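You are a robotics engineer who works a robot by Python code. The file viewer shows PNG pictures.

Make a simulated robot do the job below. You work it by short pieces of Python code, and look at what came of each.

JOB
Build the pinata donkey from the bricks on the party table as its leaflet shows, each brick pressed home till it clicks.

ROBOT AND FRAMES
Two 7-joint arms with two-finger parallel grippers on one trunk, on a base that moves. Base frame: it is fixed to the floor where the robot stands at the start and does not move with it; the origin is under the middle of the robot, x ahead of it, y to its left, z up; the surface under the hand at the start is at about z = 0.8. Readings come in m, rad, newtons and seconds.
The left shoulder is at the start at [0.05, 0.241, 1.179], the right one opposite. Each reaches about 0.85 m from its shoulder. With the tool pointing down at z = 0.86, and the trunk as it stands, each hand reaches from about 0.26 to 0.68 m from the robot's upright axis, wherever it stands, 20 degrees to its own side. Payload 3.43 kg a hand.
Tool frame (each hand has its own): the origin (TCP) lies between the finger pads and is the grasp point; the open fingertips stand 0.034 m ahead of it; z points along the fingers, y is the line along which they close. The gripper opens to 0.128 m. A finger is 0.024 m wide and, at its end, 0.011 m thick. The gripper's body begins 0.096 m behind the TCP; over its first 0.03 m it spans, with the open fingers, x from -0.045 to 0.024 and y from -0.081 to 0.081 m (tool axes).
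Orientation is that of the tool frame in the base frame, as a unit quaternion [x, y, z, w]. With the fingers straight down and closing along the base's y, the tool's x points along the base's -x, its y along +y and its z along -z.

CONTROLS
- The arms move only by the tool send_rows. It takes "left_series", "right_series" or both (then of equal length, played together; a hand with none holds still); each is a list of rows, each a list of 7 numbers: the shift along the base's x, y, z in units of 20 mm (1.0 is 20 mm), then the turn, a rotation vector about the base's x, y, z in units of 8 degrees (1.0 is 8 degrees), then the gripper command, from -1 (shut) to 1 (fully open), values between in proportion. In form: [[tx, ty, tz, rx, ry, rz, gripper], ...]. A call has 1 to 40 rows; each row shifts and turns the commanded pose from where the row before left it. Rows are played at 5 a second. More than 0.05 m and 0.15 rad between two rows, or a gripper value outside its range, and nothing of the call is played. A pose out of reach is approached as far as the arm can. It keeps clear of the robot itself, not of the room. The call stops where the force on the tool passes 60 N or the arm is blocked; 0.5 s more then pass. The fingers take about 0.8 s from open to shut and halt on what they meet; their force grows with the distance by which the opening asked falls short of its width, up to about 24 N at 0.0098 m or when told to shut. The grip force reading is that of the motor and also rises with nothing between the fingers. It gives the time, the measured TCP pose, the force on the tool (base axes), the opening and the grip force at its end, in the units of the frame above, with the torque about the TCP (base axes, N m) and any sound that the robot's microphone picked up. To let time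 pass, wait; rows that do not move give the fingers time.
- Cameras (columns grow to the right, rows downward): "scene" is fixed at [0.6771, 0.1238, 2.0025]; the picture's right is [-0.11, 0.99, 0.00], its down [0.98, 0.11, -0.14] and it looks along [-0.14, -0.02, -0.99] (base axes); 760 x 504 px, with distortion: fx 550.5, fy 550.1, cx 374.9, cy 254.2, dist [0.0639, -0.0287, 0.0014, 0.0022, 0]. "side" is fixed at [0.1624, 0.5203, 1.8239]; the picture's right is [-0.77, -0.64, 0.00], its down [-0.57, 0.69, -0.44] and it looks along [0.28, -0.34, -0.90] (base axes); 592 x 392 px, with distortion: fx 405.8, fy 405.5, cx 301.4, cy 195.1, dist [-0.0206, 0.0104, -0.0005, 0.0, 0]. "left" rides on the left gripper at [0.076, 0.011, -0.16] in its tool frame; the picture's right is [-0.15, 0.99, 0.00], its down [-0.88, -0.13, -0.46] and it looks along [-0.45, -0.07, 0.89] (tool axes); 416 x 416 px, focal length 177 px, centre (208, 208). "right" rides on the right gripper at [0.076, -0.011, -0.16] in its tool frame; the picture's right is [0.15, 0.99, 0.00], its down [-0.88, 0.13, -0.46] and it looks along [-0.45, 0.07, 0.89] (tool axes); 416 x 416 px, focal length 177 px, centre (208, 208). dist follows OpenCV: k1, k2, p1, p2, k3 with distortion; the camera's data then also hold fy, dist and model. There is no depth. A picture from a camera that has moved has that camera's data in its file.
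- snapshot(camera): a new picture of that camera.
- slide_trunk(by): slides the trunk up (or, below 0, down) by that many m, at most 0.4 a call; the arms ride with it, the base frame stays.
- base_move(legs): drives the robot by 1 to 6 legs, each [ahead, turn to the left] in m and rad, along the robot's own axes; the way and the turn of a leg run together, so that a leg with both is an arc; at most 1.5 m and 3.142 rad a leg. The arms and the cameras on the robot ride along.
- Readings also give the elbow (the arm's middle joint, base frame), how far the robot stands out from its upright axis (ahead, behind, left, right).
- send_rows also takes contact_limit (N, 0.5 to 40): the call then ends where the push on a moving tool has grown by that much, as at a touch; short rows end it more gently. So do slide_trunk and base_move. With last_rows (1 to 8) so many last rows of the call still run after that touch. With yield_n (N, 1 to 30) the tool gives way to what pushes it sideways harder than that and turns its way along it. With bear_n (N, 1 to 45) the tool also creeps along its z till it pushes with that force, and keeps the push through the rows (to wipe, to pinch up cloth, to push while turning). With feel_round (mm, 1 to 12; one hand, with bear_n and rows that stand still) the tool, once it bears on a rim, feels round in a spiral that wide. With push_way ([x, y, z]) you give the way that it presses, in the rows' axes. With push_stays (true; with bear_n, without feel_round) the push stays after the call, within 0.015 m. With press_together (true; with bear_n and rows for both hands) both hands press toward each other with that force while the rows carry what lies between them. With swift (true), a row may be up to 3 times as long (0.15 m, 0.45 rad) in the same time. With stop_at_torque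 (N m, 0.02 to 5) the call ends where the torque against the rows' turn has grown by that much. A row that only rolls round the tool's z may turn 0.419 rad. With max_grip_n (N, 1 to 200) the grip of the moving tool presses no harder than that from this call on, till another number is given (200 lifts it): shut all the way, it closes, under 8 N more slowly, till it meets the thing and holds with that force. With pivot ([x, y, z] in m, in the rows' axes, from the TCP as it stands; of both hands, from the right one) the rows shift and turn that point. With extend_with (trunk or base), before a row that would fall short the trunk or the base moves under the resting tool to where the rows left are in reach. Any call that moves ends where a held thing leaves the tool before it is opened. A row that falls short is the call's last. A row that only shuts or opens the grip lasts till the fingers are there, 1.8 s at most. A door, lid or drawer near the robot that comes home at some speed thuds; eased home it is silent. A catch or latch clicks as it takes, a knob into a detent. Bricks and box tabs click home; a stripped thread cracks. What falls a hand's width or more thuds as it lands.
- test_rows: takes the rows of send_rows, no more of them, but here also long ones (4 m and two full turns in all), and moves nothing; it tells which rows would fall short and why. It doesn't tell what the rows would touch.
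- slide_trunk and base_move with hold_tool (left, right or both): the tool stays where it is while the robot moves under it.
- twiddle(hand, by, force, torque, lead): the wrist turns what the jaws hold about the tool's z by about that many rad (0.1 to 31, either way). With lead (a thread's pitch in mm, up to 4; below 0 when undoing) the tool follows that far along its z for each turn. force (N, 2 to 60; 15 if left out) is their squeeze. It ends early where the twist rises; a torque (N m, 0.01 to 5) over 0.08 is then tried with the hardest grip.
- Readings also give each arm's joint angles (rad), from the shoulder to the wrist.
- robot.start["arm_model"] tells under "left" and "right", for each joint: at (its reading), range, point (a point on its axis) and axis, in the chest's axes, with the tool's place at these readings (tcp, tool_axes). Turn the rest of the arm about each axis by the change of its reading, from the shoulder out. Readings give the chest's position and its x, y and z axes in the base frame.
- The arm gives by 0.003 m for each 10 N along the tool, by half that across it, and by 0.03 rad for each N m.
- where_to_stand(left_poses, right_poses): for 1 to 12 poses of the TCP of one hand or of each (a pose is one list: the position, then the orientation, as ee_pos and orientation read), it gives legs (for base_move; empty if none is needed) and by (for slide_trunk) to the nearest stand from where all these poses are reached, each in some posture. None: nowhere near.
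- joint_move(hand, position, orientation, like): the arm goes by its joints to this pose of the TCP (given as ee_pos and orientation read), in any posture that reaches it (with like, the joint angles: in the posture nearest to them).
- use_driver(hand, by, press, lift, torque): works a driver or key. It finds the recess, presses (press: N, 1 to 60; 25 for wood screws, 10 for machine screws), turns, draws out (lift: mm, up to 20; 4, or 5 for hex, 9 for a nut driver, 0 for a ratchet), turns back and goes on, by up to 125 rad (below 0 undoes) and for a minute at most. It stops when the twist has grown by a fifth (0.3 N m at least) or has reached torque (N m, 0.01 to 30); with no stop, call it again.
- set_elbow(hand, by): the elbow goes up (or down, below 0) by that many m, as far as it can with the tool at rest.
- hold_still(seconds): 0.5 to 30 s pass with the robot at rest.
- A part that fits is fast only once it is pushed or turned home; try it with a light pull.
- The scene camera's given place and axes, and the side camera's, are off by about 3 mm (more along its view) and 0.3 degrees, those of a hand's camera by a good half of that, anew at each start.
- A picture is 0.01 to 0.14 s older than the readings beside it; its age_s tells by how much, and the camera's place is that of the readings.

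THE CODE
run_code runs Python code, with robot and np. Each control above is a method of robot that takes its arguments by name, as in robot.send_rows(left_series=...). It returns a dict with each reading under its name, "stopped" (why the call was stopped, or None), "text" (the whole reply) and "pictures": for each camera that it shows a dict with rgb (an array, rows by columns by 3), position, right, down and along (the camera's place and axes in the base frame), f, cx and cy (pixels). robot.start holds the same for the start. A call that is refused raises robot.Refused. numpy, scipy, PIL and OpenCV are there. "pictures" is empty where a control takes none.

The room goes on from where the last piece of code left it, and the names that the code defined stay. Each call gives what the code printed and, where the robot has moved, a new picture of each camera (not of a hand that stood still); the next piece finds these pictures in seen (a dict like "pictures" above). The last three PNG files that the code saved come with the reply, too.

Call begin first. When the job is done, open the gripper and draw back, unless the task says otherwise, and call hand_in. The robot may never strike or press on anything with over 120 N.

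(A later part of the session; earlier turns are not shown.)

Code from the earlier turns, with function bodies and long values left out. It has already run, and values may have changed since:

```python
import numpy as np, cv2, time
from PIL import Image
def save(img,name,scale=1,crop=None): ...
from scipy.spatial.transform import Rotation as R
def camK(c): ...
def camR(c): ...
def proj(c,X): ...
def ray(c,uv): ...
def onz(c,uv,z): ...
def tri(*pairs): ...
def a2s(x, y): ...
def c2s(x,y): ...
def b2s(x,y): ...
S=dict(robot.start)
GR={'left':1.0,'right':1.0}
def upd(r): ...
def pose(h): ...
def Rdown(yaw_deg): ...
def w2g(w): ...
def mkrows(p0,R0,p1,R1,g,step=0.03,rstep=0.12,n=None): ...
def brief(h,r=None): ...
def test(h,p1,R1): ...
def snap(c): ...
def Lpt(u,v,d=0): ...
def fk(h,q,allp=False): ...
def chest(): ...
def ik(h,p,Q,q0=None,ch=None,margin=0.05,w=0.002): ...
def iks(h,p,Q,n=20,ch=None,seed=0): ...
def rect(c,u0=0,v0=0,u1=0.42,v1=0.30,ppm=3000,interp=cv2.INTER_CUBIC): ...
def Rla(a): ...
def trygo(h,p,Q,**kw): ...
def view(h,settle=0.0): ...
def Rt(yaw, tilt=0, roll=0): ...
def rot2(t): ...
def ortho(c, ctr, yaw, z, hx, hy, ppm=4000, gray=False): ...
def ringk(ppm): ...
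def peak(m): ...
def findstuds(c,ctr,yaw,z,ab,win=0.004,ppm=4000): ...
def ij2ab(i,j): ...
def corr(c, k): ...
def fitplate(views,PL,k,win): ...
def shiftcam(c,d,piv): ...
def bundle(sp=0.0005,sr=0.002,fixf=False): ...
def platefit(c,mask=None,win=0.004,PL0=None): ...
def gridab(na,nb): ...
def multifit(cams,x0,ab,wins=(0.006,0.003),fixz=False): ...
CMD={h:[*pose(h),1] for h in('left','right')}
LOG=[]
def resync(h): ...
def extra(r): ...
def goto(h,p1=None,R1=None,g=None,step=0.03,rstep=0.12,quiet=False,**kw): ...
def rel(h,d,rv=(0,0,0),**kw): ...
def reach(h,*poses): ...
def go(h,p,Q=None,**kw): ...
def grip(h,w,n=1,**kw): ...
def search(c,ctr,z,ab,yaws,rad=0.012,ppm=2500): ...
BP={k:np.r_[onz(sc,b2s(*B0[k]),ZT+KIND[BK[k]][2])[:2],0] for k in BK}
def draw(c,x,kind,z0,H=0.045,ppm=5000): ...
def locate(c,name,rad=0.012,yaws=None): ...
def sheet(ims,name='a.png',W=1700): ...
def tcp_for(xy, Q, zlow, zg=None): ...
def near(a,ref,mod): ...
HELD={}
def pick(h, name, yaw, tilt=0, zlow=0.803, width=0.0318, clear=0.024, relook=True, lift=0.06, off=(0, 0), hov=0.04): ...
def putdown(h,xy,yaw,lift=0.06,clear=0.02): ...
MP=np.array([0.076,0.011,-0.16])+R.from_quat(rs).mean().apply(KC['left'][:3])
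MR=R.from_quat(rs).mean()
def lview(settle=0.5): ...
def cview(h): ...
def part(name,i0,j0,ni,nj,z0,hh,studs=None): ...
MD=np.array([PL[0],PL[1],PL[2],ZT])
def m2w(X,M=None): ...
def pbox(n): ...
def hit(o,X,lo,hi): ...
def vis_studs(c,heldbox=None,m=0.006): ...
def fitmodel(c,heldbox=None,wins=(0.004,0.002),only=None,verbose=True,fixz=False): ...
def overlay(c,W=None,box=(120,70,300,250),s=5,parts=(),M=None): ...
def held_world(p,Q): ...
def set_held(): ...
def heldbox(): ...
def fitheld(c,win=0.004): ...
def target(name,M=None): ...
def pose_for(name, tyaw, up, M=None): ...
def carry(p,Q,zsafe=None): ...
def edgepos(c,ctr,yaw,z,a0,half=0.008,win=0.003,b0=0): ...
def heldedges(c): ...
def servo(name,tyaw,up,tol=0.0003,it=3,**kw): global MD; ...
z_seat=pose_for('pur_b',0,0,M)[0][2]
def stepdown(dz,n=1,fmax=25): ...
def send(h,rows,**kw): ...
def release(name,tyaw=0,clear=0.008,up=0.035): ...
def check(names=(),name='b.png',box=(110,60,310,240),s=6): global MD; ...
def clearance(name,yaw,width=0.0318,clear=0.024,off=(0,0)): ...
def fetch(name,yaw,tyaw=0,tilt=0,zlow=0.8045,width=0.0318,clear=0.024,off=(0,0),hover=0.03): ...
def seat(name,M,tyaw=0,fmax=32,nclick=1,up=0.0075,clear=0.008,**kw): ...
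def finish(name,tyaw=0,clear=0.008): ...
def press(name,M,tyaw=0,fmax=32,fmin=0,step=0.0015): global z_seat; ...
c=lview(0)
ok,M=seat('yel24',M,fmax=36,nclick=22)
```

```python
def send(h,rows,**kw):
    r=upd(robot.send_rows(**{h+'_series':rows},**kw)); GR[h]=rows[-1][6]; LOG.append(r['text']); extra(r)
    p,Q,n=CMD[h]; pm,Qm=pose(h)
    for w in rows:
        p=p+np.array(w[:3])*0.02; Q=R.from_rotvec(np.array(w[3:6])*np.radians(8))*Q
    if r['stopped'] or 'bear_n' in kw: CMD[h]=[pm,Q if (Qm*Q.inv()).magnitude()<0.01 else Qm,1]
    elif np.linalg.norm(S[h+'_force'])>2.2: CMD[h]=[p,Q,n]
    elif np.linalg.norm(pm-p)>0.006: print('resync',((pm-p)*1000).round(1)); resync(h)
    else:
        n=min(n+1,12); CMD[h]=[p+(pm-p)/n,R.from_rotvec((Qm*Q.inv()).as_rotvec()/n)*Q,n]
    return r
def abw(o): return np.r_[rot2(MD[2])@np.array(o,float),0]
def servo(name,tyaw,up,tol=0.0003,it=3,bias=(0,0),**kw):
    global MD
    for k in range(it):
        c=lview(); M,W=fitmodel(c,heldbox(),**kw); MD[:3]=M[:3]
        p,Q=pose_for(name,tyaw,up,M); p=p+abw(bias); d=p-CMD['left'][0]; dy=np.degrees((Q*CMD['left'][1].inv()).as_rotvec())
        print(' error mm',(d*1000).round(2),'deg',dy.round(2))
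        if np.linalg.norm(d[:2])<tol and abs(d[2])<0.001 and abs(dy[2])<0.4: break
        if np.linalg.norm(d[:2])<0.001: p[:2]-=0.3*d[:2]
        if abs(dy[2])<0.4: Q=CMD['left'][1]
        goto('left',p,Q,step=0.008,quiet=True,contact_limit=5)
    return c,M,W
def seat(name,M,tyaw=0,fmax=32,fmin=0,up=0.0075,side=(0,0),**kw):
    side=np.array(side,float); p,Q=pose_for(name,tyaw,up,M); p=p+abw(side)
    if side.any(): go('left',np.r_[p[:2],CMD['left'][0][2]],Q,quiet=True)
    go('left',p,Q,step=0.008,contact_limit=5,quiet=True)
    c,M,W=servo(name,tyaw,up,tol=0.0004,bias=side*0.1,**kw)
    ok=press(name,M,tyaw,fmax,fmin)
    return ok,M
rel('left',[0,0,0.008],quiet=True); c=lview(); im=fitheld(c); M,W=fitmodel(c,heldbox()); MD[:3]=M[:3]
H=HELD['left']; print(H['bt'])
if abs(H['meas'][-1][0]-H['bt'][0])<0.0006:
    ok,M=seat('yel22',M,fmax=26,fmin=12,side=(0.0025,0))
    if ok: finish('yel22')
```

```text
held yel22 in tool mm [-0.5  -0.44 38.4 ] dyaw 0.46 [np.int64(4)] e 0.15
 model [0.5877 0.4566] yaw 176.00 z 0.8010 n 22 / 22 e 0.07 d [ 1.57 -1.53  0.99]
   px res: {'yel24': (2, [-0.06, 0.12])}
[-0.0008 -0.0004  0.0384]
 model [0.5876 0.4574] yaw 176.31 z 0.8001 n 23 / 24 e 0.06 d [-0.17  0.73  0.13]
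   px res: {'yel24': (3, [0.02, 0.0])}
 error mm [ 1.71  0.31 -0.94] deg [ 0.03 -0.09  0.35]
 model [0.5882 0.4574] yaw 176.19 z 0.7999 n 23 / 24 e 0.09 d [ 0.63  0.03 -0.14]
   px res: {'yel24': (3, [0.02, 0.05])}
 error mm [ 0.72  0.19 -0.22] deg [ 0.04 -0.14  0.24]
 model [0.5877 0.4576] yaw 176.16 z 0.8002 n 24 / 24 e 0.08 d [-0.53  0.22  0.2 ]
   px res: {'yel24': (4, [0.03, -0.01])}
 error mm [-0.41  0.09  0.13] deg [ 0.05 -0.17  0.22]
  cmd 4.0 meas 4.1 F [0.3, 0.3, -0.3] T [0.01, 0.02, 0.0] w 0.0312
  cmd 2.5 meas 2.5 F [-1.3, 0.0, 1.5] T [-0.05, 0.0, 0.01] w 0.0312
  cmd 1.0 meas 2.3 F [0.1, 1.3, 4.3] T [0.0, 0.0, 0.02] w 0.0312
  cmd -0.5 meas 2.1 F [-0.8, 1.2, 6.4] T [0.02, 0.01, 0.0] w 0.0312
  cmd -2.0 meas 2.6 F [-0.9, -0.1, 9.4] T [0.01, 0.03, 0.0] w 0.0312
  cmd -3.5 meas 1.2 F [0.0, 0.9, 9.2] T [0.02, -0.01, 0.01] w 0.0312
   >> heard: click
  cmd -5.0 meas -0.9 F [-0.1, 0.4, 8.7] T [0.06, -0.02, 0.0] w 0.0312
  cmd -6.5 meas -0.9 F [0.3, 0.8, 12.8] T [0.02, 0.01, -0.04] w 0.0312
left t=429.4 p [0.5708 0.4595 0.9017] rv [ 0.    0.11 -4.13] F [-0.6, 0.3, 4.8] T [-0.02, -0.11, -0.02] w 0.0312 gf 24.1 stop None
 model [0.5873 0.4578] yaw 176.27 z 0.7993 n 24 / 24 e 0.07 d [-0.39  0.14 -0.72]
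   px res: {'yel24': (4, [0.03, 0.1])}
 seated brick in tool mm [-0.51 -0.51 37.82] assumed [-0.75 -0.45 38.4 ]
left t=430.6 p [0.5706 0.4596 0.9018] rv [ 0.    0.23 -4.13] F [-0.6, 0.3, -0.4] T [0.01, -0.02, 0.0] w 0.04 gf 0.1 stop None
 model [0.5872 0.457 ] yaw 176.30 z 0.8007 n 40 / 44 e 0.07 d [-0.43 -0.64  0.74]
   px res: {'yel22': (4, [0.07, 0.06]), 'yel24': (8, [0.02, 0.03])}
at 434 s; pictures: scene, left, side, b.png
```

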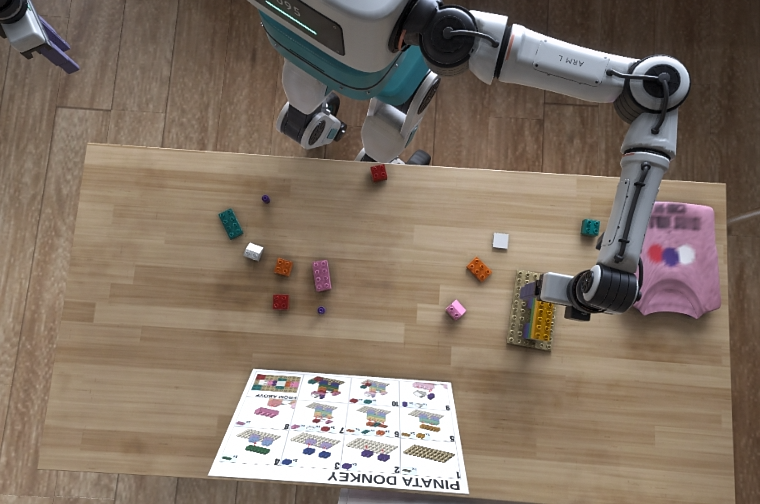

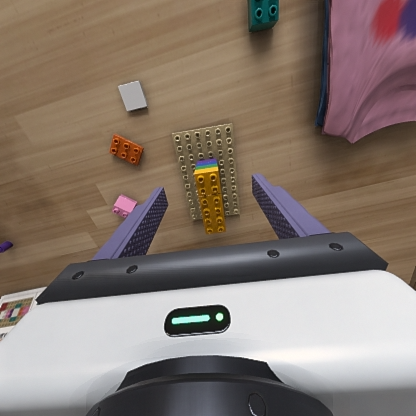

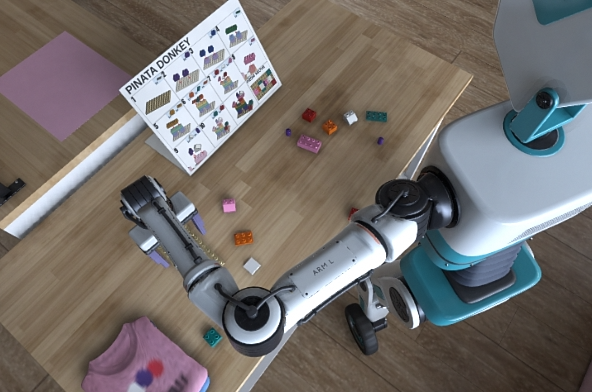

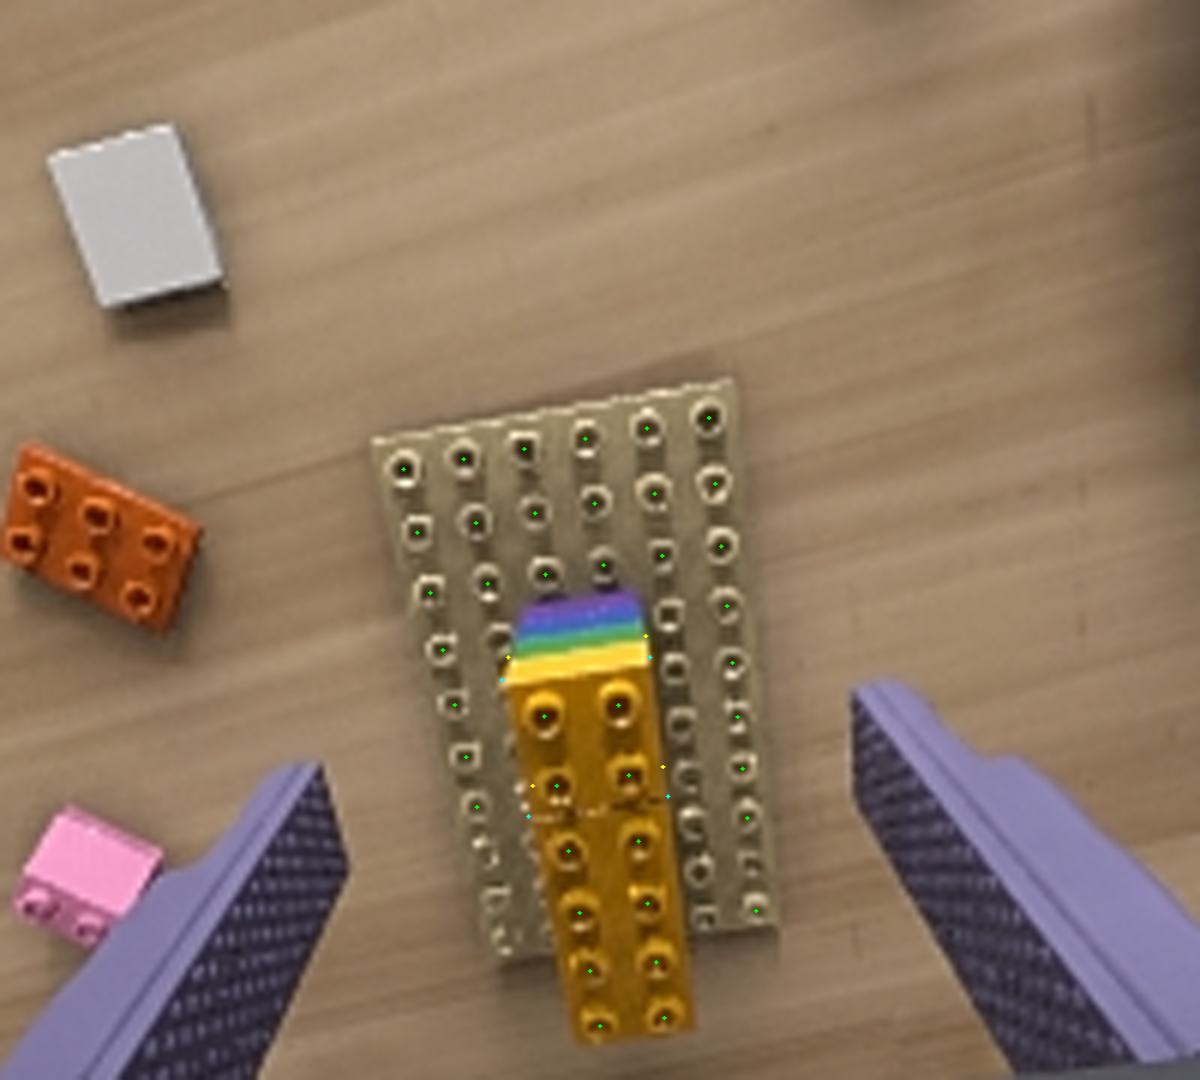

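```python
M=fetch('or23',50,zlow=0.8012,off=(-0.008,0)); ok,M=seat('or23',M,fmax=24,fmin=12)
if ok: finish('or23')
```

```text
clearance (0.013585764802810488, 'tile')
or23 score 0.43 [0.5129 0.3343] yaw 50.8 [np.int64(6)] 0.09 moved [-0.9 -0.9]
left t=442.9 p [0.5082 0.3287 0.834 ] rv [ 0.   -0.12 50.93] F [0.9, -0.9, -0.5] T [0.01, 0.05, 0.0] w 0.0309 gf 23.4 stop None
 held or23 in tool mm [-7.67 -0.1  35.  ] dyaw -0.43 [np.int64(6)] e 0.17
 held or23 in tool mm [-7.36 -0.53 35.  ] dyaw -0.52 [np.int64(6)] e 0.14
 edges -> tool x mm {'near_bot': (-8.19, 109), 'far_top': (-8.09, 26), 'near_top': (-6.29, 110)}
 use [-7.51 -0.45 35.  ] from pick [-7.89  0.   35.  ]
 model [0.5877 0.4569] yaw 176.18 z 0.8012 n 32 / 32 e 0.07 d [ 0.49 -0.11  1.17]
   px res: {'yel22': (4, [0.12, 0.13]), 'yel24': (4, [0.05, 0.02])}
 model [0.5876 0.4573] yaw 176.03 z 0.8013 n 32 / 32 e 0.07 d [-0.15  0.47  1.34]
   px res: {'yel22': (4, [0.11, 0.14]), 'yel24': (4, [0.11, -0.04])}
 error mm [-0.23  0.27  0.29] deg [ 0.    0.   -0.15]
  cmd 3.9 meas 3.2 F [-0.2, 0.5, 0.4] T [-0.01, -0.02, 0.0] w 0.0309
  cmd 2.5 meas 3.0 F [-0.5, 0.1, 0.6] T [-0.02, -0.02, 0.0] w 0.0309
  cmd 1.0 meas 1.8 F [0.3, -0.1, 0.7] T [0.0, -0.01, 0.01] w 0.0309
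  cmd -0.5 meas 1.5 F [0.3, 0.7, 3.0] T [0.03, 0.02, -0.01] w 0.0309
  cmd -2.0 meas 1.4 F [0.0, 0.9, 5.2] T [0.03, 0.0, 0.0] w 0.0309
  cmd -3.5 meas 0.7 F [0.2, 0.9, 8.7] T [0.02, 0.01, -0.04] w 0.0309
  cmd -5.0 meas -0.4 F [0.6, 0.2, 8.8] T [0.0, 0.0, -0.03] w 0.0309
   >> heard: click
  cmd -6.5 meas -2.1 F [0.6, 0.4, 9.4] T [0.01, -0.01, -0.01] w 0.0309
  cmd -8.0 meas -2.1 F [-0.2, 1.9, 12.6] T [0.0, 0.04, -0.01] w 0.0309
left t=457.7 p [0.6364 0.4545 0.9174] rv [ 0.   -0.11 -3.67] F [-0.4, 0.2, 1.6] T [-0.03, -0.11, 0.03] w 0.0309 gf 24.4 stop None
 model [0.5874 0.4573] yaw 175.92 z 0.8001 n 32 / 32 e 0.08 d [-0.16 -0.03  0.13]
   px res: {'yel22': (4, [0.17, 0.4]), 'yel24': (4, [0.01, 0.09])}
 seated brick in tool mm [-6.89 -0.56 33.53] assumed [-7.51 -0.45 35.  ]
left t=458.5 p [0.6349 0.4548 0.9167] rv [ 0.   -0.11 -3.67] F [0.0, -0.1, 0.1] T [0.02, -0.02, -0.02] w 0.0399 gf 0.1 stop None
 model [0.5875 0.4577] yaw 175.98 z 0.8001 n 41 / 42 e 0.07 d [-0.06  0.42  0.08]
   px res: {'or23': (6, [-0.04, -0.07]), 'yel22': (4, [0.04, -0.04]), 'yel24': (4, [-0.01, -0.06])}
at 462 s; pictures: scene, left, side, a.png, b.png
```

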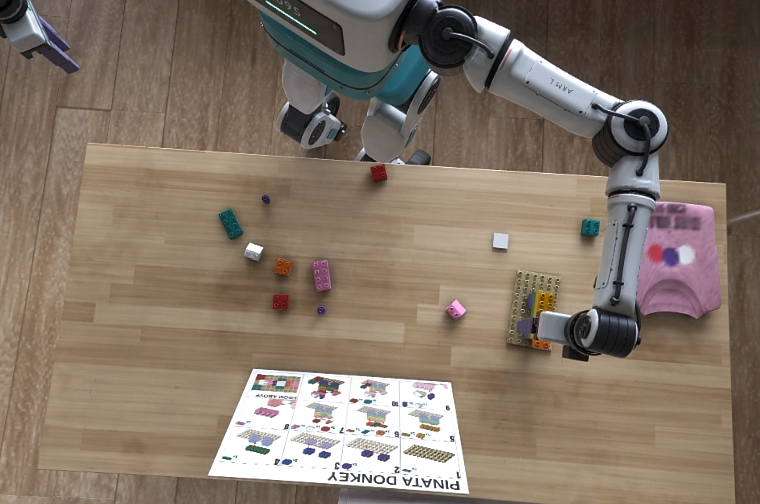

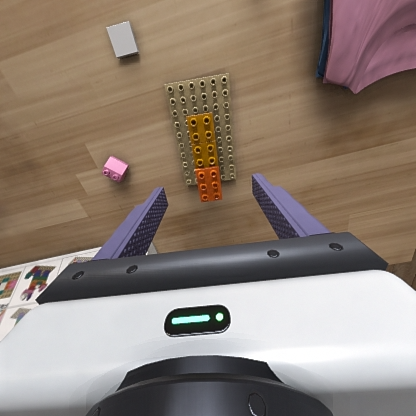

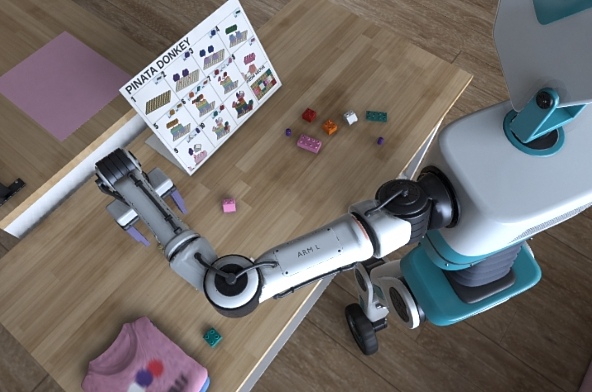

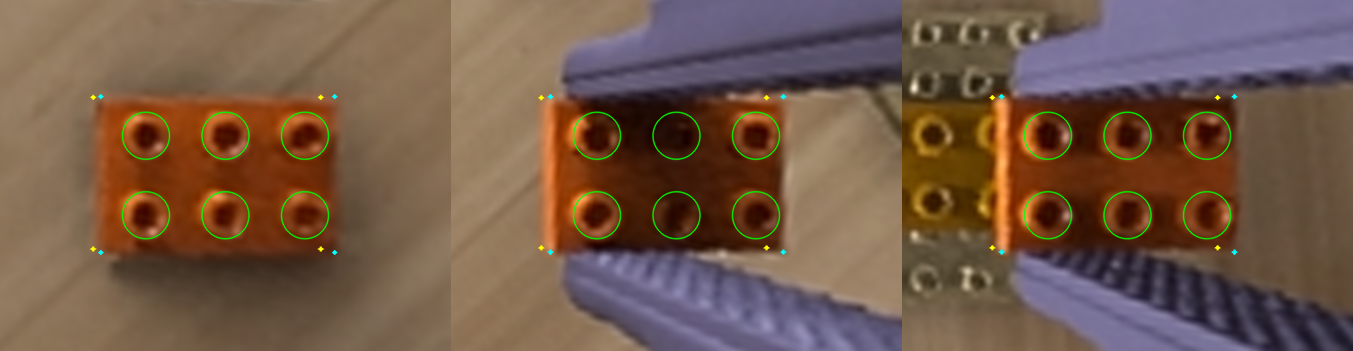

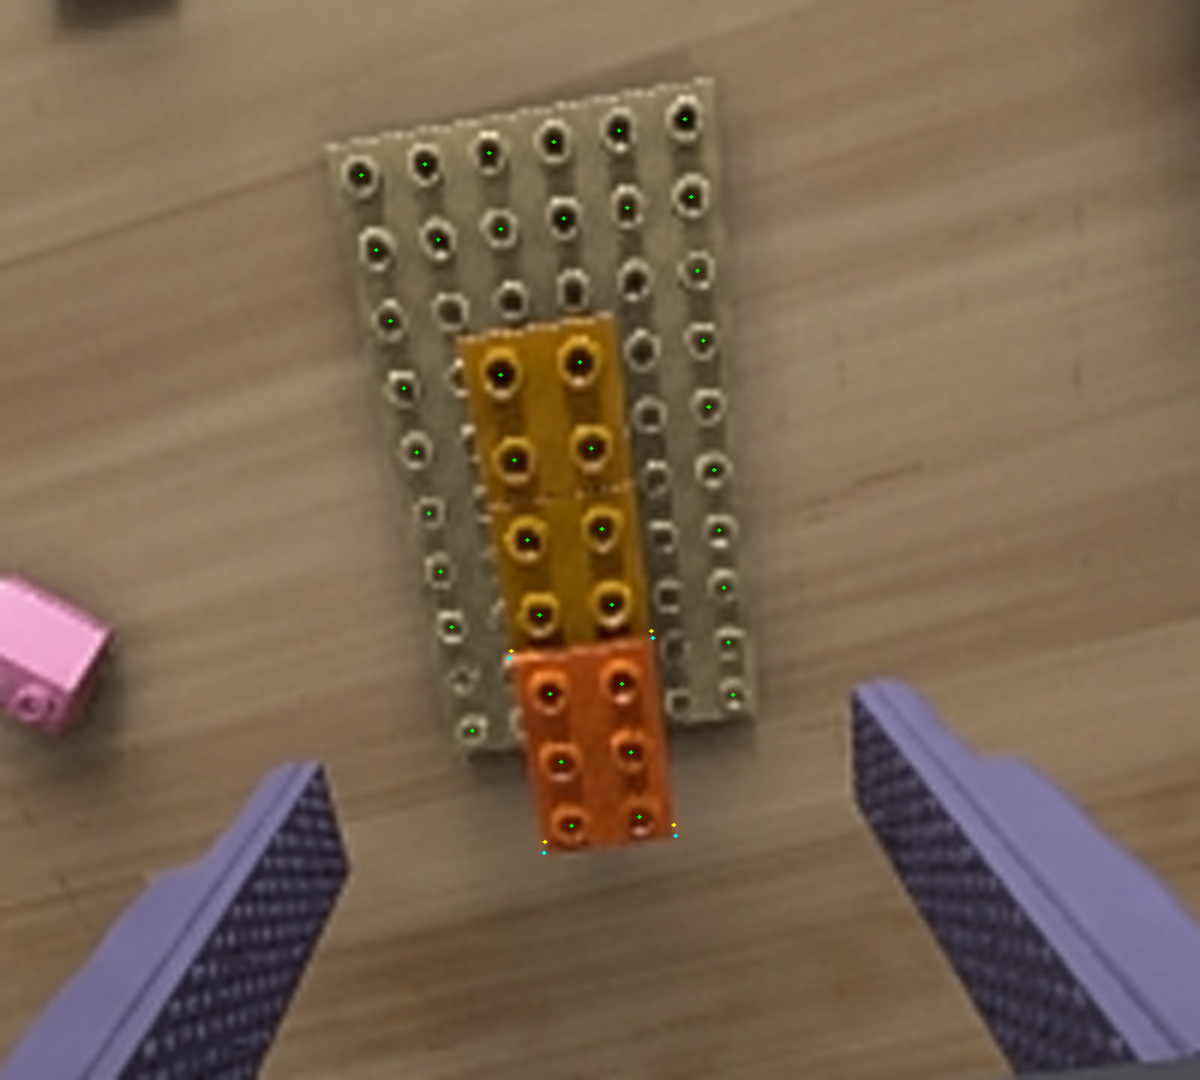

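```python
print(clearance('teal24',-57,0.0636,0.014), BP['teal24'],BP['wslope'])
M=fetch('teal24',-57,zlow=0.8012,width=0.0636,clear=0.014)
ok,M=seat('teal24',M,fmax=24,fmin=12,up=0.0055,side=(0.0025,0))
if ok: finish('teal24')
```

```text
(0.007015454495724299, 'wslope') [ 0.4736 -0.2179  0.5788] [ 0.53   -0.16    2.8972]
clearance (0.007015454495724299, 'wslope')
teal24 score 0.42 [ 0.4727 -0.22  ] yaw 33.1 [np.int64(8)] 0.06 moved [-0.9 -2.1]
left t=474.5 p [ 0.4716 -0.2192  0.8343] rv [  0.12  -0.12 -56.72] F [-0.1, -0.6, 0.4] T [-0.01, -0.01, 0.0] w 0.0629 gf 24.4 stop None
 held teal24 in tool mm [-0.39 -0.76 35.06] dyaw 0.46 [np.int64(4)] e 0.18
 held teal24 in tool mm [ 0.37 -0.35 35.06] dyaw -0.99 [np.int64(5)] e 0.13
 edges -> tool x mm {'near_bot': (0.12, 55), 'far_top': (1.12, 11), 'near_top': (1.32, 53)}
 use [-0.01 -0.45 35.06] from pick [-0.18  0.   35.06]
 model [0.5874 0.4579] yaw 176.10 z 0.8000 n 25 / 25 e 0.07 d [-0.16  0.19 -0.05]
   px res: {'yel22': (2, [-0.06, -0.03])}
 model [0.5875 0.4573] yaw 176.30 z 0.7997 n 28 / 28 e 0.06 d [ 0.14 -0.65 -0.34]
   px res: {'or23': (4, [-0.04, -0.0])}
 error mm [ 2.44 -0.75 -0.38] deg [-0.   -0.02  0.22]
 model [0.5874 0.4572] yaw 176.33 z 0.8003 n 28 / 28 e 0.06 d [-0.08 -0.07  0.32]
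   px res: {'or23': (2, [0.06, 0.02]), 'yel22': (2, [-0.02, -0.01])}
 error mm [-0.18 -0.13  0.68] deg [-0.   -0.04  0.28]
  cmd 4.0 meas 4.3 F [0.0, -0.4, 0.5] T [0.01, 0.0, 0.02] w 0.0629
  cmd 2.7 meas 4.2 F [-0.4, 0.0, 0.8] T [0.04, -0.01, 0.04] w 0.0629
  cmd 1.2 meas 2.8 F [-1.3, -0.3, 5.0] T [-0.02, 0.02, 0.03] w 0.0629
  cmd -0.3 meas 2.7 F [0.9, 1.7, 6.1] T [0.03, 0.03, 0.0] w 0.0629
  cmd -1.8 meas 2.4 F [-1.0, 0.8, 9.5] T [-0.01, 0.02, 0.01] w 0.0629
  cmd -3.3 meas 1.3 F [-0.4, 0.3, 8.5] T [-0.04, -0.02, 0.04] w 0.0629
   >> heard: click
  cmd -4.8 meas 0.2 F [-0.9, 0.4, 9.9] T [0.04, 0.01, 0.04] w 0.0629
  cmd -6.3 meas 0.2 F [-0.1, 0.4, 14.0] T [0.04, 0.09, 0.0] w 0.0629
left t=493.3 p [0.6034 0.4566 0.9189] rv [ 0.   -0.23 -4.01] F [-0.9, 0.3, 2.1] T [-0.01, -0.1, -0.01] w 0.0629 gf 24.1 stop None
 model [0.5867 0.4574] yaw 176.05 z 0.8002 n 29 / 30 e 0.06 d [-0.7   0.22  0.22]
   px res: {'or23': (3, [0.06, 0.03]), 'yel22': (2, [0.12, 0.17])}
 seated brick in tool mm [ 0.44 -0.51 34.78] assumed [-0.01 -0.45 35.06]
left t=494.1 p [0.6027 0.4566 0.9165] rv [ 0.   -0.23 -4.01] F [0.5, -0.1, -0.7] T [0.01, -0.01, -0.01] w 0.0718 gf 0.1 stop None
 model [0.5864 0.4571] yaw 176.03 z 0.8010 n 41 / 42 e 0.08 d [-1.04 -0.17  1.03]
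   px res: {'or23': (5, [0.05, -0.07]), 'teal24': (8, [0.06, 0.06]), 'yel22': (4, [0.08, 0.13])}
at 497 s; pictures: scene, left, side, a.png, b.png
```

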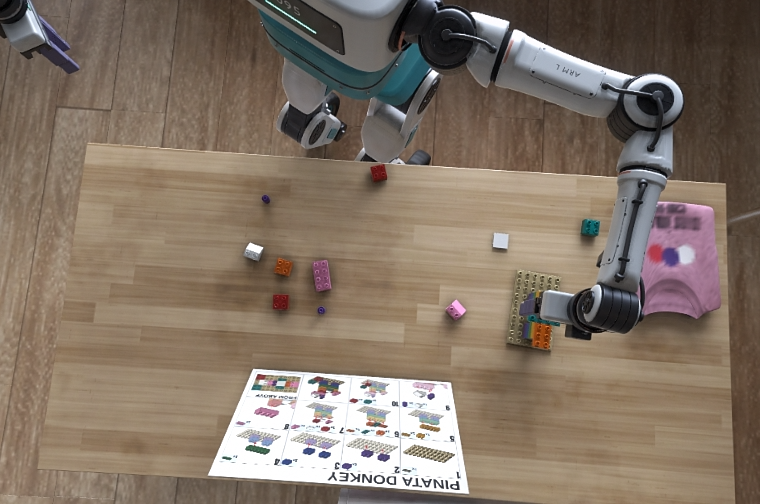

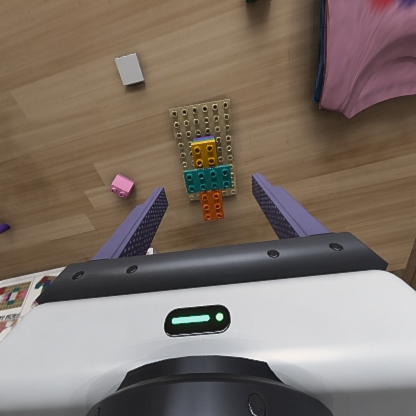

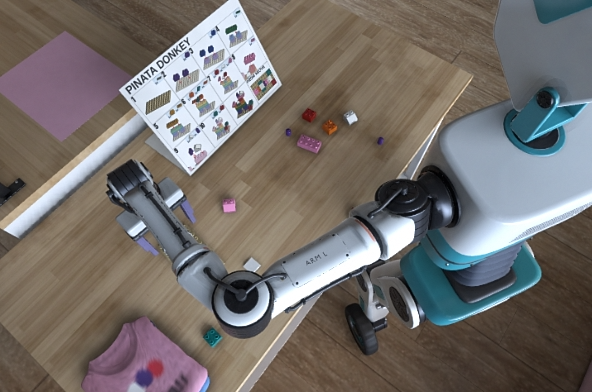

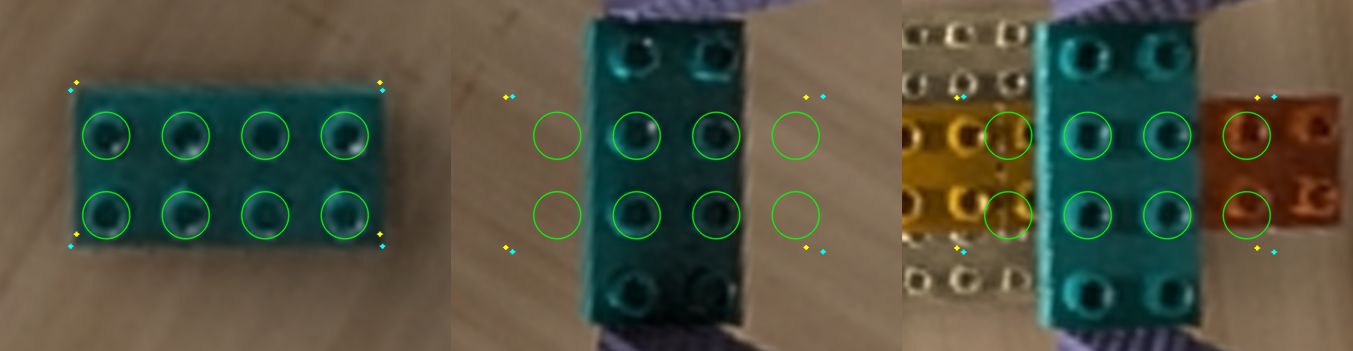

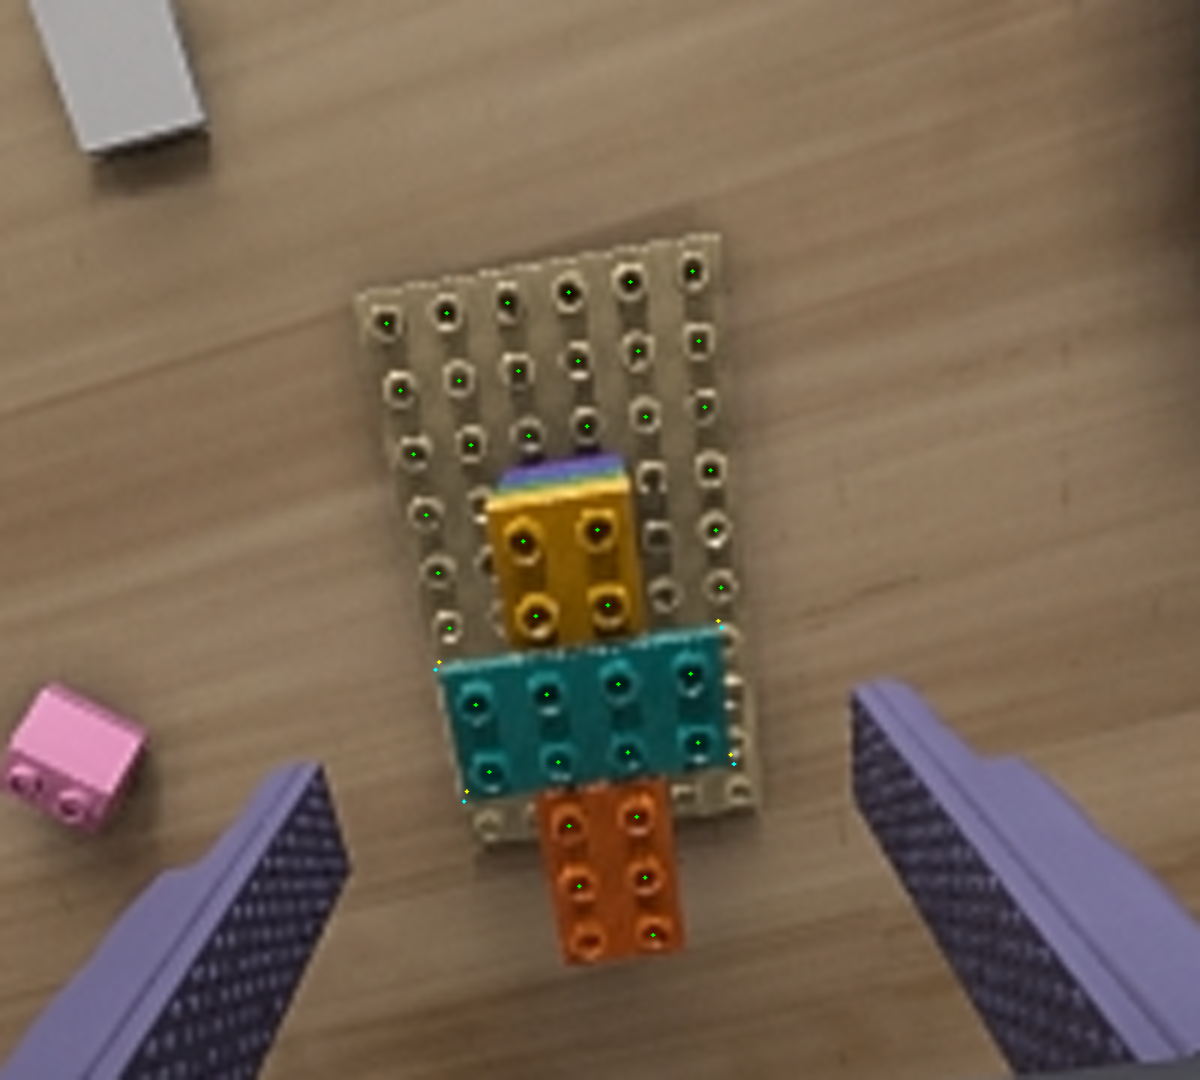

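```python
print(clearance('or22',-9,clear=0.018),clearance('or22',-99,clear=0.018))
M=fetch('or22',-9,zlow=0.8075,clear=0.018)
ok,M=seat('or22',M,fmax=24,fmin=12,up=0.0055,side=(0.0025,0))
if ok: finish('or22')
```

```text
(0.01783760908088076, 'wslope') (0.02368111499870836, 'red_b')
clearance (0.01783760908088076, 'wslope')
or22 score 0.39 [ 0.5558 -0.0904] yaw 80.3 [np.int64(4)] 0.04 moved [ 0.8 -0. ]
left t=508.8 p [ 0.5561 -0.089   0.841 ] rv [ 0.11 -0.23 -9.4 ] F [0.4, -0.3, -0.2] T [0.0, -0.01, -0.01] w 0.0305 gf 23.8 stop None
 held or22 in tool mm [-0.47 -0.48 41.44] dyaw -0.86 [np.int64(4)] e 0.08
 held or22 in tool mm [-0.26 -0.49 41.44] dyaw -0.28 [np.int64(4)] e 0.07
 edges -> tool x mm {'near_bot': (-0.96, 125), 'far_top': (-0.96, 32), 'near_top': (-1.66, 119)}
 use [-0.37 -0.45 41.44] from pick [ 0.04  0.   41.44]
 model [0.5858 0.4568] yaw 175.79 z 0.8012 n 25 / 26 e 0.06 d [-0.56 -0.23  1.2 ]
   px res: {'or23': (4, [0.02, 0.1])}
 model [0.5859 0.4572] yaw 175.79 z 0.8007 n 22 / 24 e 0.07 d [0.11 0.37 0.74]
   px res: {'or23': (1, [0.08, 0.2]), 'teal24': (1, [0.04, 0.13])}
 error mm [ 2.25  0.12 -0.49] deg [-0.   -0.01 -0.01]
 model [0.5862 0.457 ] yaw 175.75 z 0.8009 n 21 / 24 e 0.08 d [ 0.32 -0.16  0.86]
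   px res: {'teal24': (2, [-0.19, 0.12])}
 error mm [ 0.26 -0.2   0.18] deg [ 0.01 -0.03 -0.05]
  cmd 3.9 meas 3.2 F [-0.3, 0.4, -0.5] T [-0.01, 0.01, 0.0] w 0.0305
  cmd 2.5 meas 3.8 F [0.0, 0.7, 1.6] T [0.05, -0.02, 0.02] w 0.0305
  cmd 1.0 meas 3.7 F [-0.5, 0.0, 3.8] T [0.0, -0.05, -0.01] w 0.0305
  cmd -0.5 meas 3.7 F [-0.4, 0.3, 7.4] T [-0.02, -0.06, 0.0] w 0.0305
  cmd -2.0 meas 3.7 F [-2.1, 0.0, 10.5] T [-0.06, -0.08, 0.0] w 0.0305
  cmd -3.5 meas 3.6 F [-0.6, 0.3, 12.2] T [-0.03, -0.1, 0.01] w 0.0305
  cmd -5.0 meas 3.6 F [-3.0, 1.0, 16.3] T [-0.04, -0.04, 0.01] w 0.0305
  cmd -6.5 meas 3.6 F [-3.4, -0.1, 18.7] T [-0.04, -0.02, -0.03] w 0.0305
  cmd -8.0 meas 3.6 F [-3.0, -0.2, 20.2] T [-0.05, -0.01, -0.05] w 0.0305
  cmd -9.5 meas 3.5 F [-1.2, -0.6, 24.1] T [-0.06, -0.17, 0.03] w 0.0305
at 528 s; pictures: scene, left, side, a.png
```

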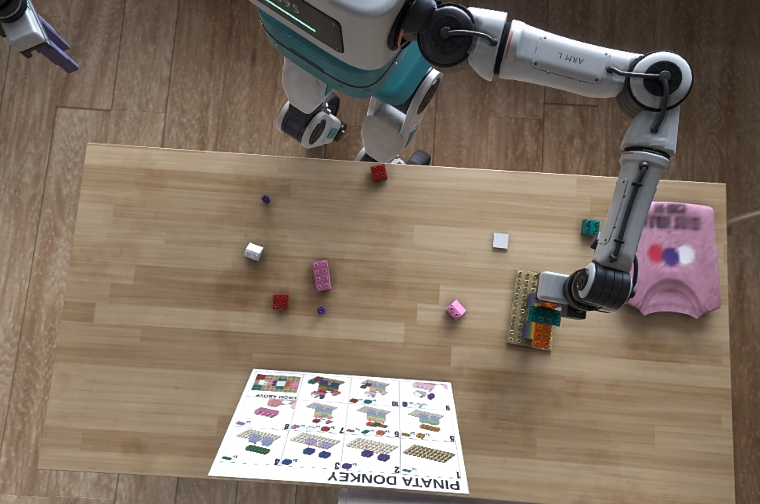

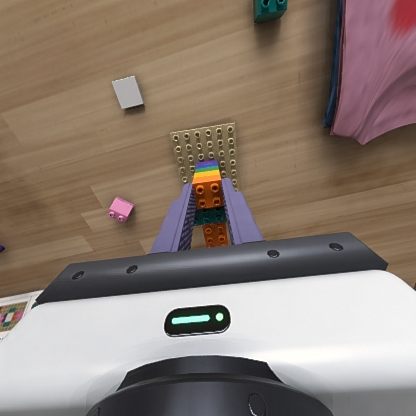

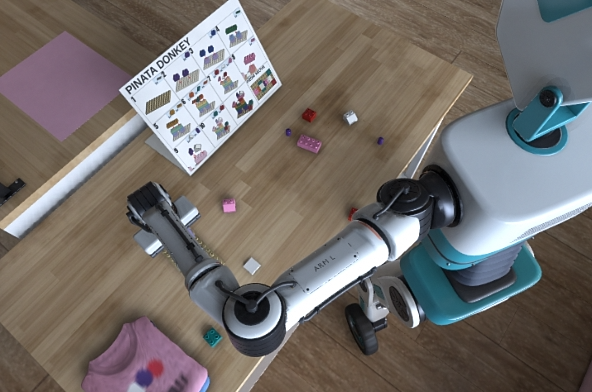

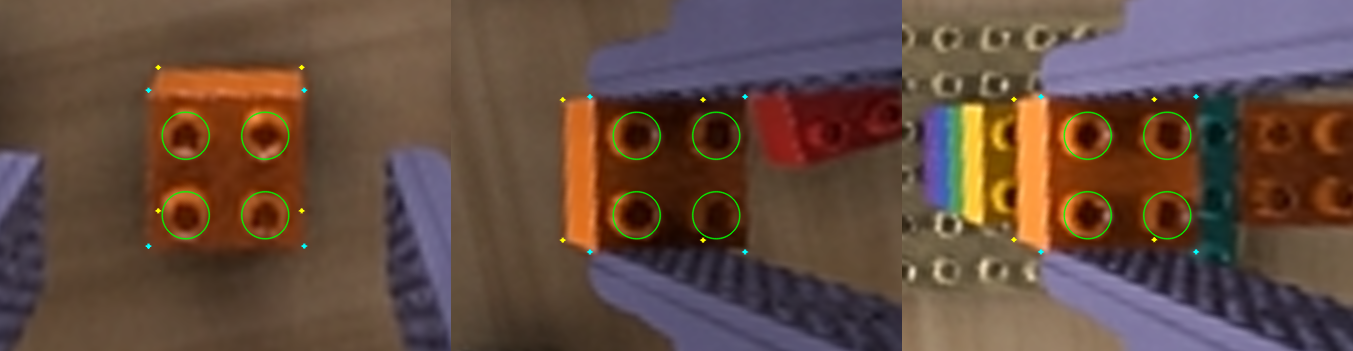

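```python
def unload(extra=0.0003):
    p=CMD['left'][0].copy(); p[2]=pose('left')[0][2]+extra; goto('left',p,step=0.004)
unload(-0.0003)
c=lview(); im=fitheld(c); M2,W=fitmodel(c,heldbox()); p,Q=pose_for('or22',0,0,M2); print('to seat mm',((p-c['p'])*1000).round(2),np.degrees((Q*c['Q'].inv()).as_rotvec()))
M3,W=fitmodel(c,heldbox(),only=['teal24','or23'],fixz=True)
save(c['rgb'],'a.png',12,(165,145,255,250))
```

```text
left t=528.7 p [0.5694 0.4585 0.9288] rv [-0.11  0.   -3.9 ] F [0.1, -0.6, 1.1] T [-0.02, -0.01, 0.01] w 0.0305 gf 24.1 stop None
 held or22 in tool mm [-0.24 -0.46 41.44] dyaw -0.30 [np.int64(4)] e 0.06
 model [0.5868 0.457 ] yaw 175.75 z 0.8006 n 22 / 24 e 0.07 d [ 0.59 -0.05  0.56]
   px res: {'or23': (1, [-0.09, 0.16]), 'teal24': (1, [-0.03, 0.2])}
to seat mm [ 1.71 -0.3  -3.5 ] [ 0.0155 -0.0388 -0.0896]
 model [0.5875 0.4569] yaw 175.56 z 0.8000 n 2 / 4 e 0.00 d [ 1.22 -0.17 -0.  ]
   px res: {'or23': (1, [-0.01, 0.0]), 'teal24': (1, [0.01, -0.0])}
at 529 s; pictures: scene, side, a.png
```

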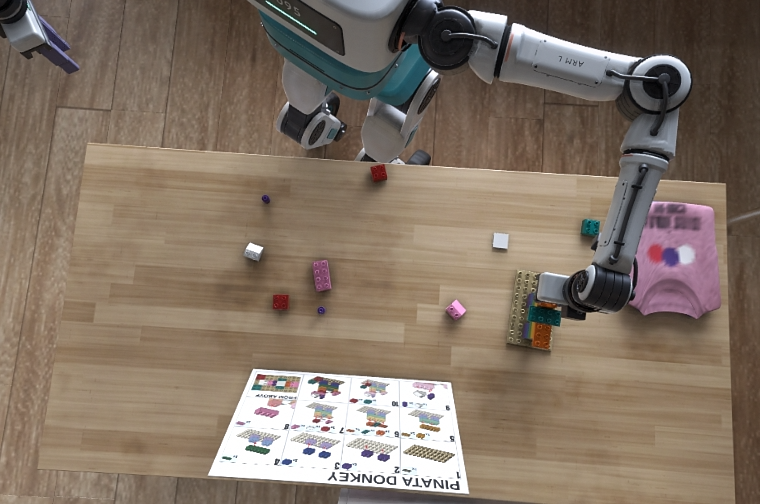

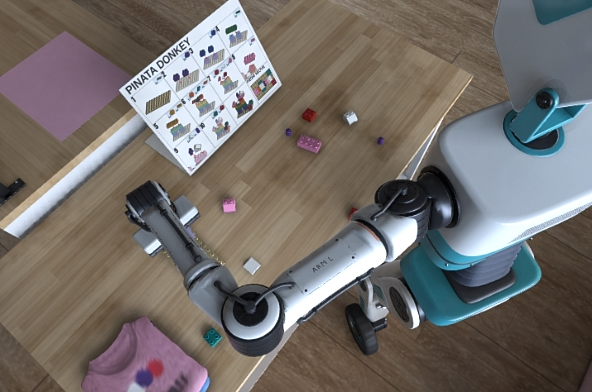

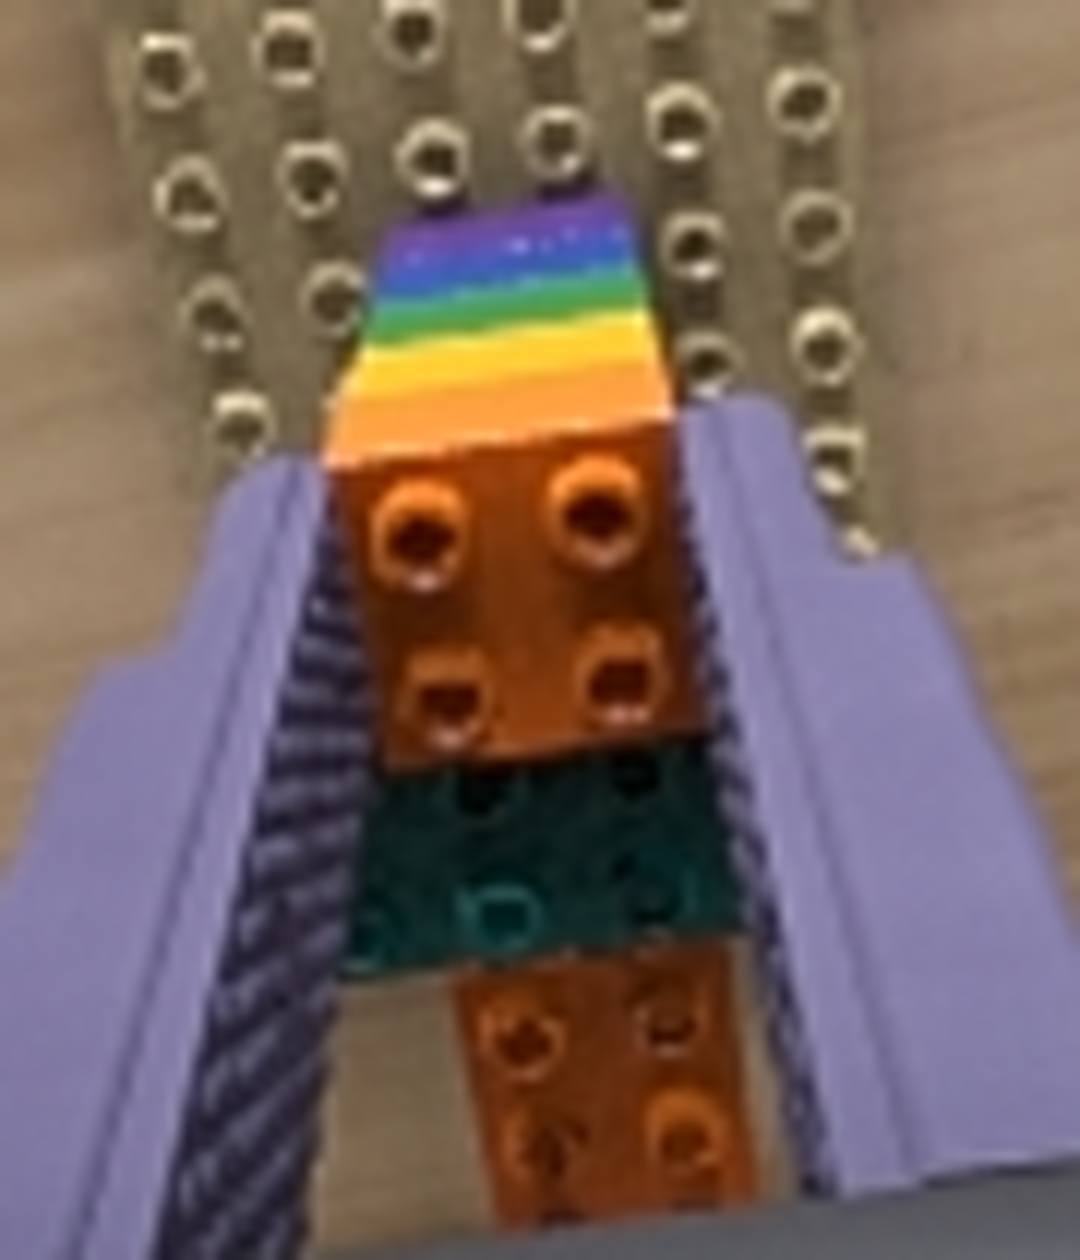

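```python
def lview(settle=0.5):
    if settle: upd(robot.hold_still(seconds=settle))
    c=view('left'); p,Q,_=CMD['left']; p=p.copy()
    if S['left_force'][2]>2.2: p[2]=S['left_ee_pos'][2]
    c['position']=p+Q.apply(MP); c['right'],c['down'],c['along']=(Q*MR).as_matrix().T; c['cx']-=0.5;c['cy']-=0.5; c['p']=p;c['Q']=Q
    return c
def seat_err(name,tyaw):
    c=lview(0); M2,W=fitmodel(c,heldbox(),verbose=False); p,Q=pose_for(name,tyaw,0,M2); return p-c['p'],M2
def press(name,M,tyaw=0,fmax=32,fmin=0,step=0.0015,stop_at=None):
    global z_seat
    z_seat=pose_for(name,tyaw,0,M)[0][2]; g=GR['left']; clicks=0; tries=0
    dz=CMD['left'][0][2]-(z_seat+0.004); lat=np.zeros(2)
    for k in range(50):
        r=send('left',[[lat[0]/0.02,lat[1]/0.02,-dz/0.02,0,0,0,g]]+[[0,0,0,0,0,0,g]]*2)
        p,Q=pose('left'); F=np.array(S['left_force']); e,M2=seat_err(name,tyaw)
        print('  cmd %.1f meas %.1f'%((CMD['left'][0][2]-z_seat)*1000,(p[2]-z_seat)*1000),'seen',(e*1000).round(1),'F',S['left_force'],'T',S['left_wrist_torque'],'w',S['left_width'])
        clicks+=r['text'].count('click')
        if clicks and F[2]>=fmin: return True
        if r['stopped'] or F[2]>fmax or np.linalg.norm(F[:2])>8: return False
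        if p[2]-z_seat<-0.0035: print('sank too far'); return False
        dz=step; lat=np.zeros(2); ontop=e[2]<-0.0028 and not clicks
        if ontop and np.linalg.norm(e[:2])>0.00055 and tries<6:
            tries+=1; lat=np.clip(e[:2]*0.8,-0.0012,0.0012); dz=-max(0,F[2]-1.2)/2000; print('   slide',(lat*1000).round(1))
        elif stop_at is not None and F[2]>stop_at: return None
        elif not ontop and F[2]>4: lat=np.clip(F[:2]*0.00008,-0.0003,0.0003)*(np.abs(F[:2])>1.2)
    return False
rel('left',[0,0,0.002],quiet=True); HELD['left']['bt'][0]=-0.00025
c,M,W=servo('or22',0,0.0053,tol=0.0004)
ok=press('or22',M,0,24,12)
if ok: finish('or22')
```

```text
model [0.5868 0.4571] yaw 175.85 z 0.8006 n 21 / 24 e 0.06 d [0.55 0.04 0.56]
   px res: {'teal24': (1, [-0.07, 0.4])}
 error mm [ 1.79 -0.25 -0.23] deg [ 0.01 -0.04 -0.01]
 model [0.587  0.4566] yaw 175.83 z 0.8008 n 22 / 24 e 0.08 d [ 0.18 -0.44  0.85]
   px res: {'or23': (1, [-0.13, 0.01]), 'teal24': (1, [0.13, 0.33])}
 error mm [ 0.18 -0.51  0.18] deg [ 0.02 -0.03 -0.05]
 model [0.5871 0.4572] yaw 175.91 z 0.8007 n 21 / 24 e 0.05 d [0.09 0.59 0.72]
   px res: {'teal24': (1, [0.17, 0.55])}
 error mm [ 0.13  0.46 -0.22] deg [ 0.02 -0.03  0.01]
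  cmd 3.9 meas 3.1 seen [-0.6  0.4 -3.1] F [0.2, -0.1, -0.4] T [0.0, -0.01, 0.03] w 0.0305
   slide [-0.5  0.4]
  cmd 3.9 meas 3.4 seen [ 0.5 -0.6 -3.2] F [0.1, -0.6, -1.4] T [-0.02, -0.01, -0.04] w 0.0305
   slide [ 0.4 -0.4]
  cmd 3.9 meas 3.4 seen [ 0.4 -0.5 -3.1] F [-0.8, -0.1, 0.5] T [0.02, 0.0, -0.01] w 0.0305
   slide [ 0.3 -0.4]
  cmd 3.9 meas 4.0 seen [-0.4  0.2 -3. ] F [0.0, -0.3, -0.2] T [-0.02, -0.02, -0.03] w 0.0305
  cmd 2.4 meas 2.4 seen [-0.2 -0.  -2.9] F [0.1, 0.2, 0.8] T [-0.02, -0.01, 0.02] w 0.0305
  cmd 0.9 meas 2.2 seen [-0.3 -0.  -2.8] F [-0.6, -0.5, 4.4] T [-0.02, 0.02, 0.02] w 0.0305
  cmd -0.6 meas 2.0 seen [-0.3 -0.  -2.6] F [-0.5, 0.2, 7.0] T [0.02, 0.01, 0.03] w 0.0305
  cmd -2.1 meas 2.2 seen [-0.3 -0.1 -2.6] F [-0.4, 0.6, 7.5] T [0.03, 0.03, 0.06] w 0.0305
  cmd -3.6 meas 1.9 seen [-0.5 -0.1 -1.9] F [-0.7, 0.9, 12.3] T [0.03, 0.02, -0.01] w 0.0305
   >> heard: click
  cmd -5.1 meas 0.1 seen [-0.5 -0.1  0.8] F [-0.9, 0.5, 8.2] T [0.01, 0.02, 0.02] w 0.0305
  cmd -6.6 meas -0.3 seen [-0.5 -0.1  1.5] F [-1.5, 0.5, 11.7] T [0.03, 0.0, 0.03] w 0.0305
  cmd -8.1 meas -0.3 seen [-0.5 -0.   1.6] F [-1.4, 0.9, 14.8] T [0.01, 0.04, 0.0] w 0.0305
left t=542.0 p [0.5713 0.4584 0.9252] rv [ 0.   -0.11 -3.9 ] F [0.4, -0.3, -0.6] T [0.05, -0.04, 0.01] w 0.0305 gf 23.6 stop None
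 model [0.5868 0.4566] yaw 175.89 z 0.8013 n 24 / 24 e 0.08 d [-0.29 -0.61  1.32]
   px res: {'or23': (2, [0.12, 0.07]), 'teal24': (2, [0.06, 0.03])}
 seated brick in tool mm [ 0.17 -0.52 40.04] assumed [-0.25 -0.45 41.44]
left t=543.0 p [0.5713 0.4579 0.9253] rv [-0.11 -0.11 -4.01] F [0.6, -0.2, -1.2] T [0.01, 0.02, -0.01] w 0.0398 gf 0.1 stop None
 model [0.5869 0.4567] yaw 175.88 z 0.8006 n 34 / 40 e 0.08 d [-0.18 -0.57  0.64]
   px res: {'or22': (4, [0.1, 0.03]), 'teal24': (6, [-0.01, 0.04])}
at 546 s; pictures: scene, left, side, b.png
```

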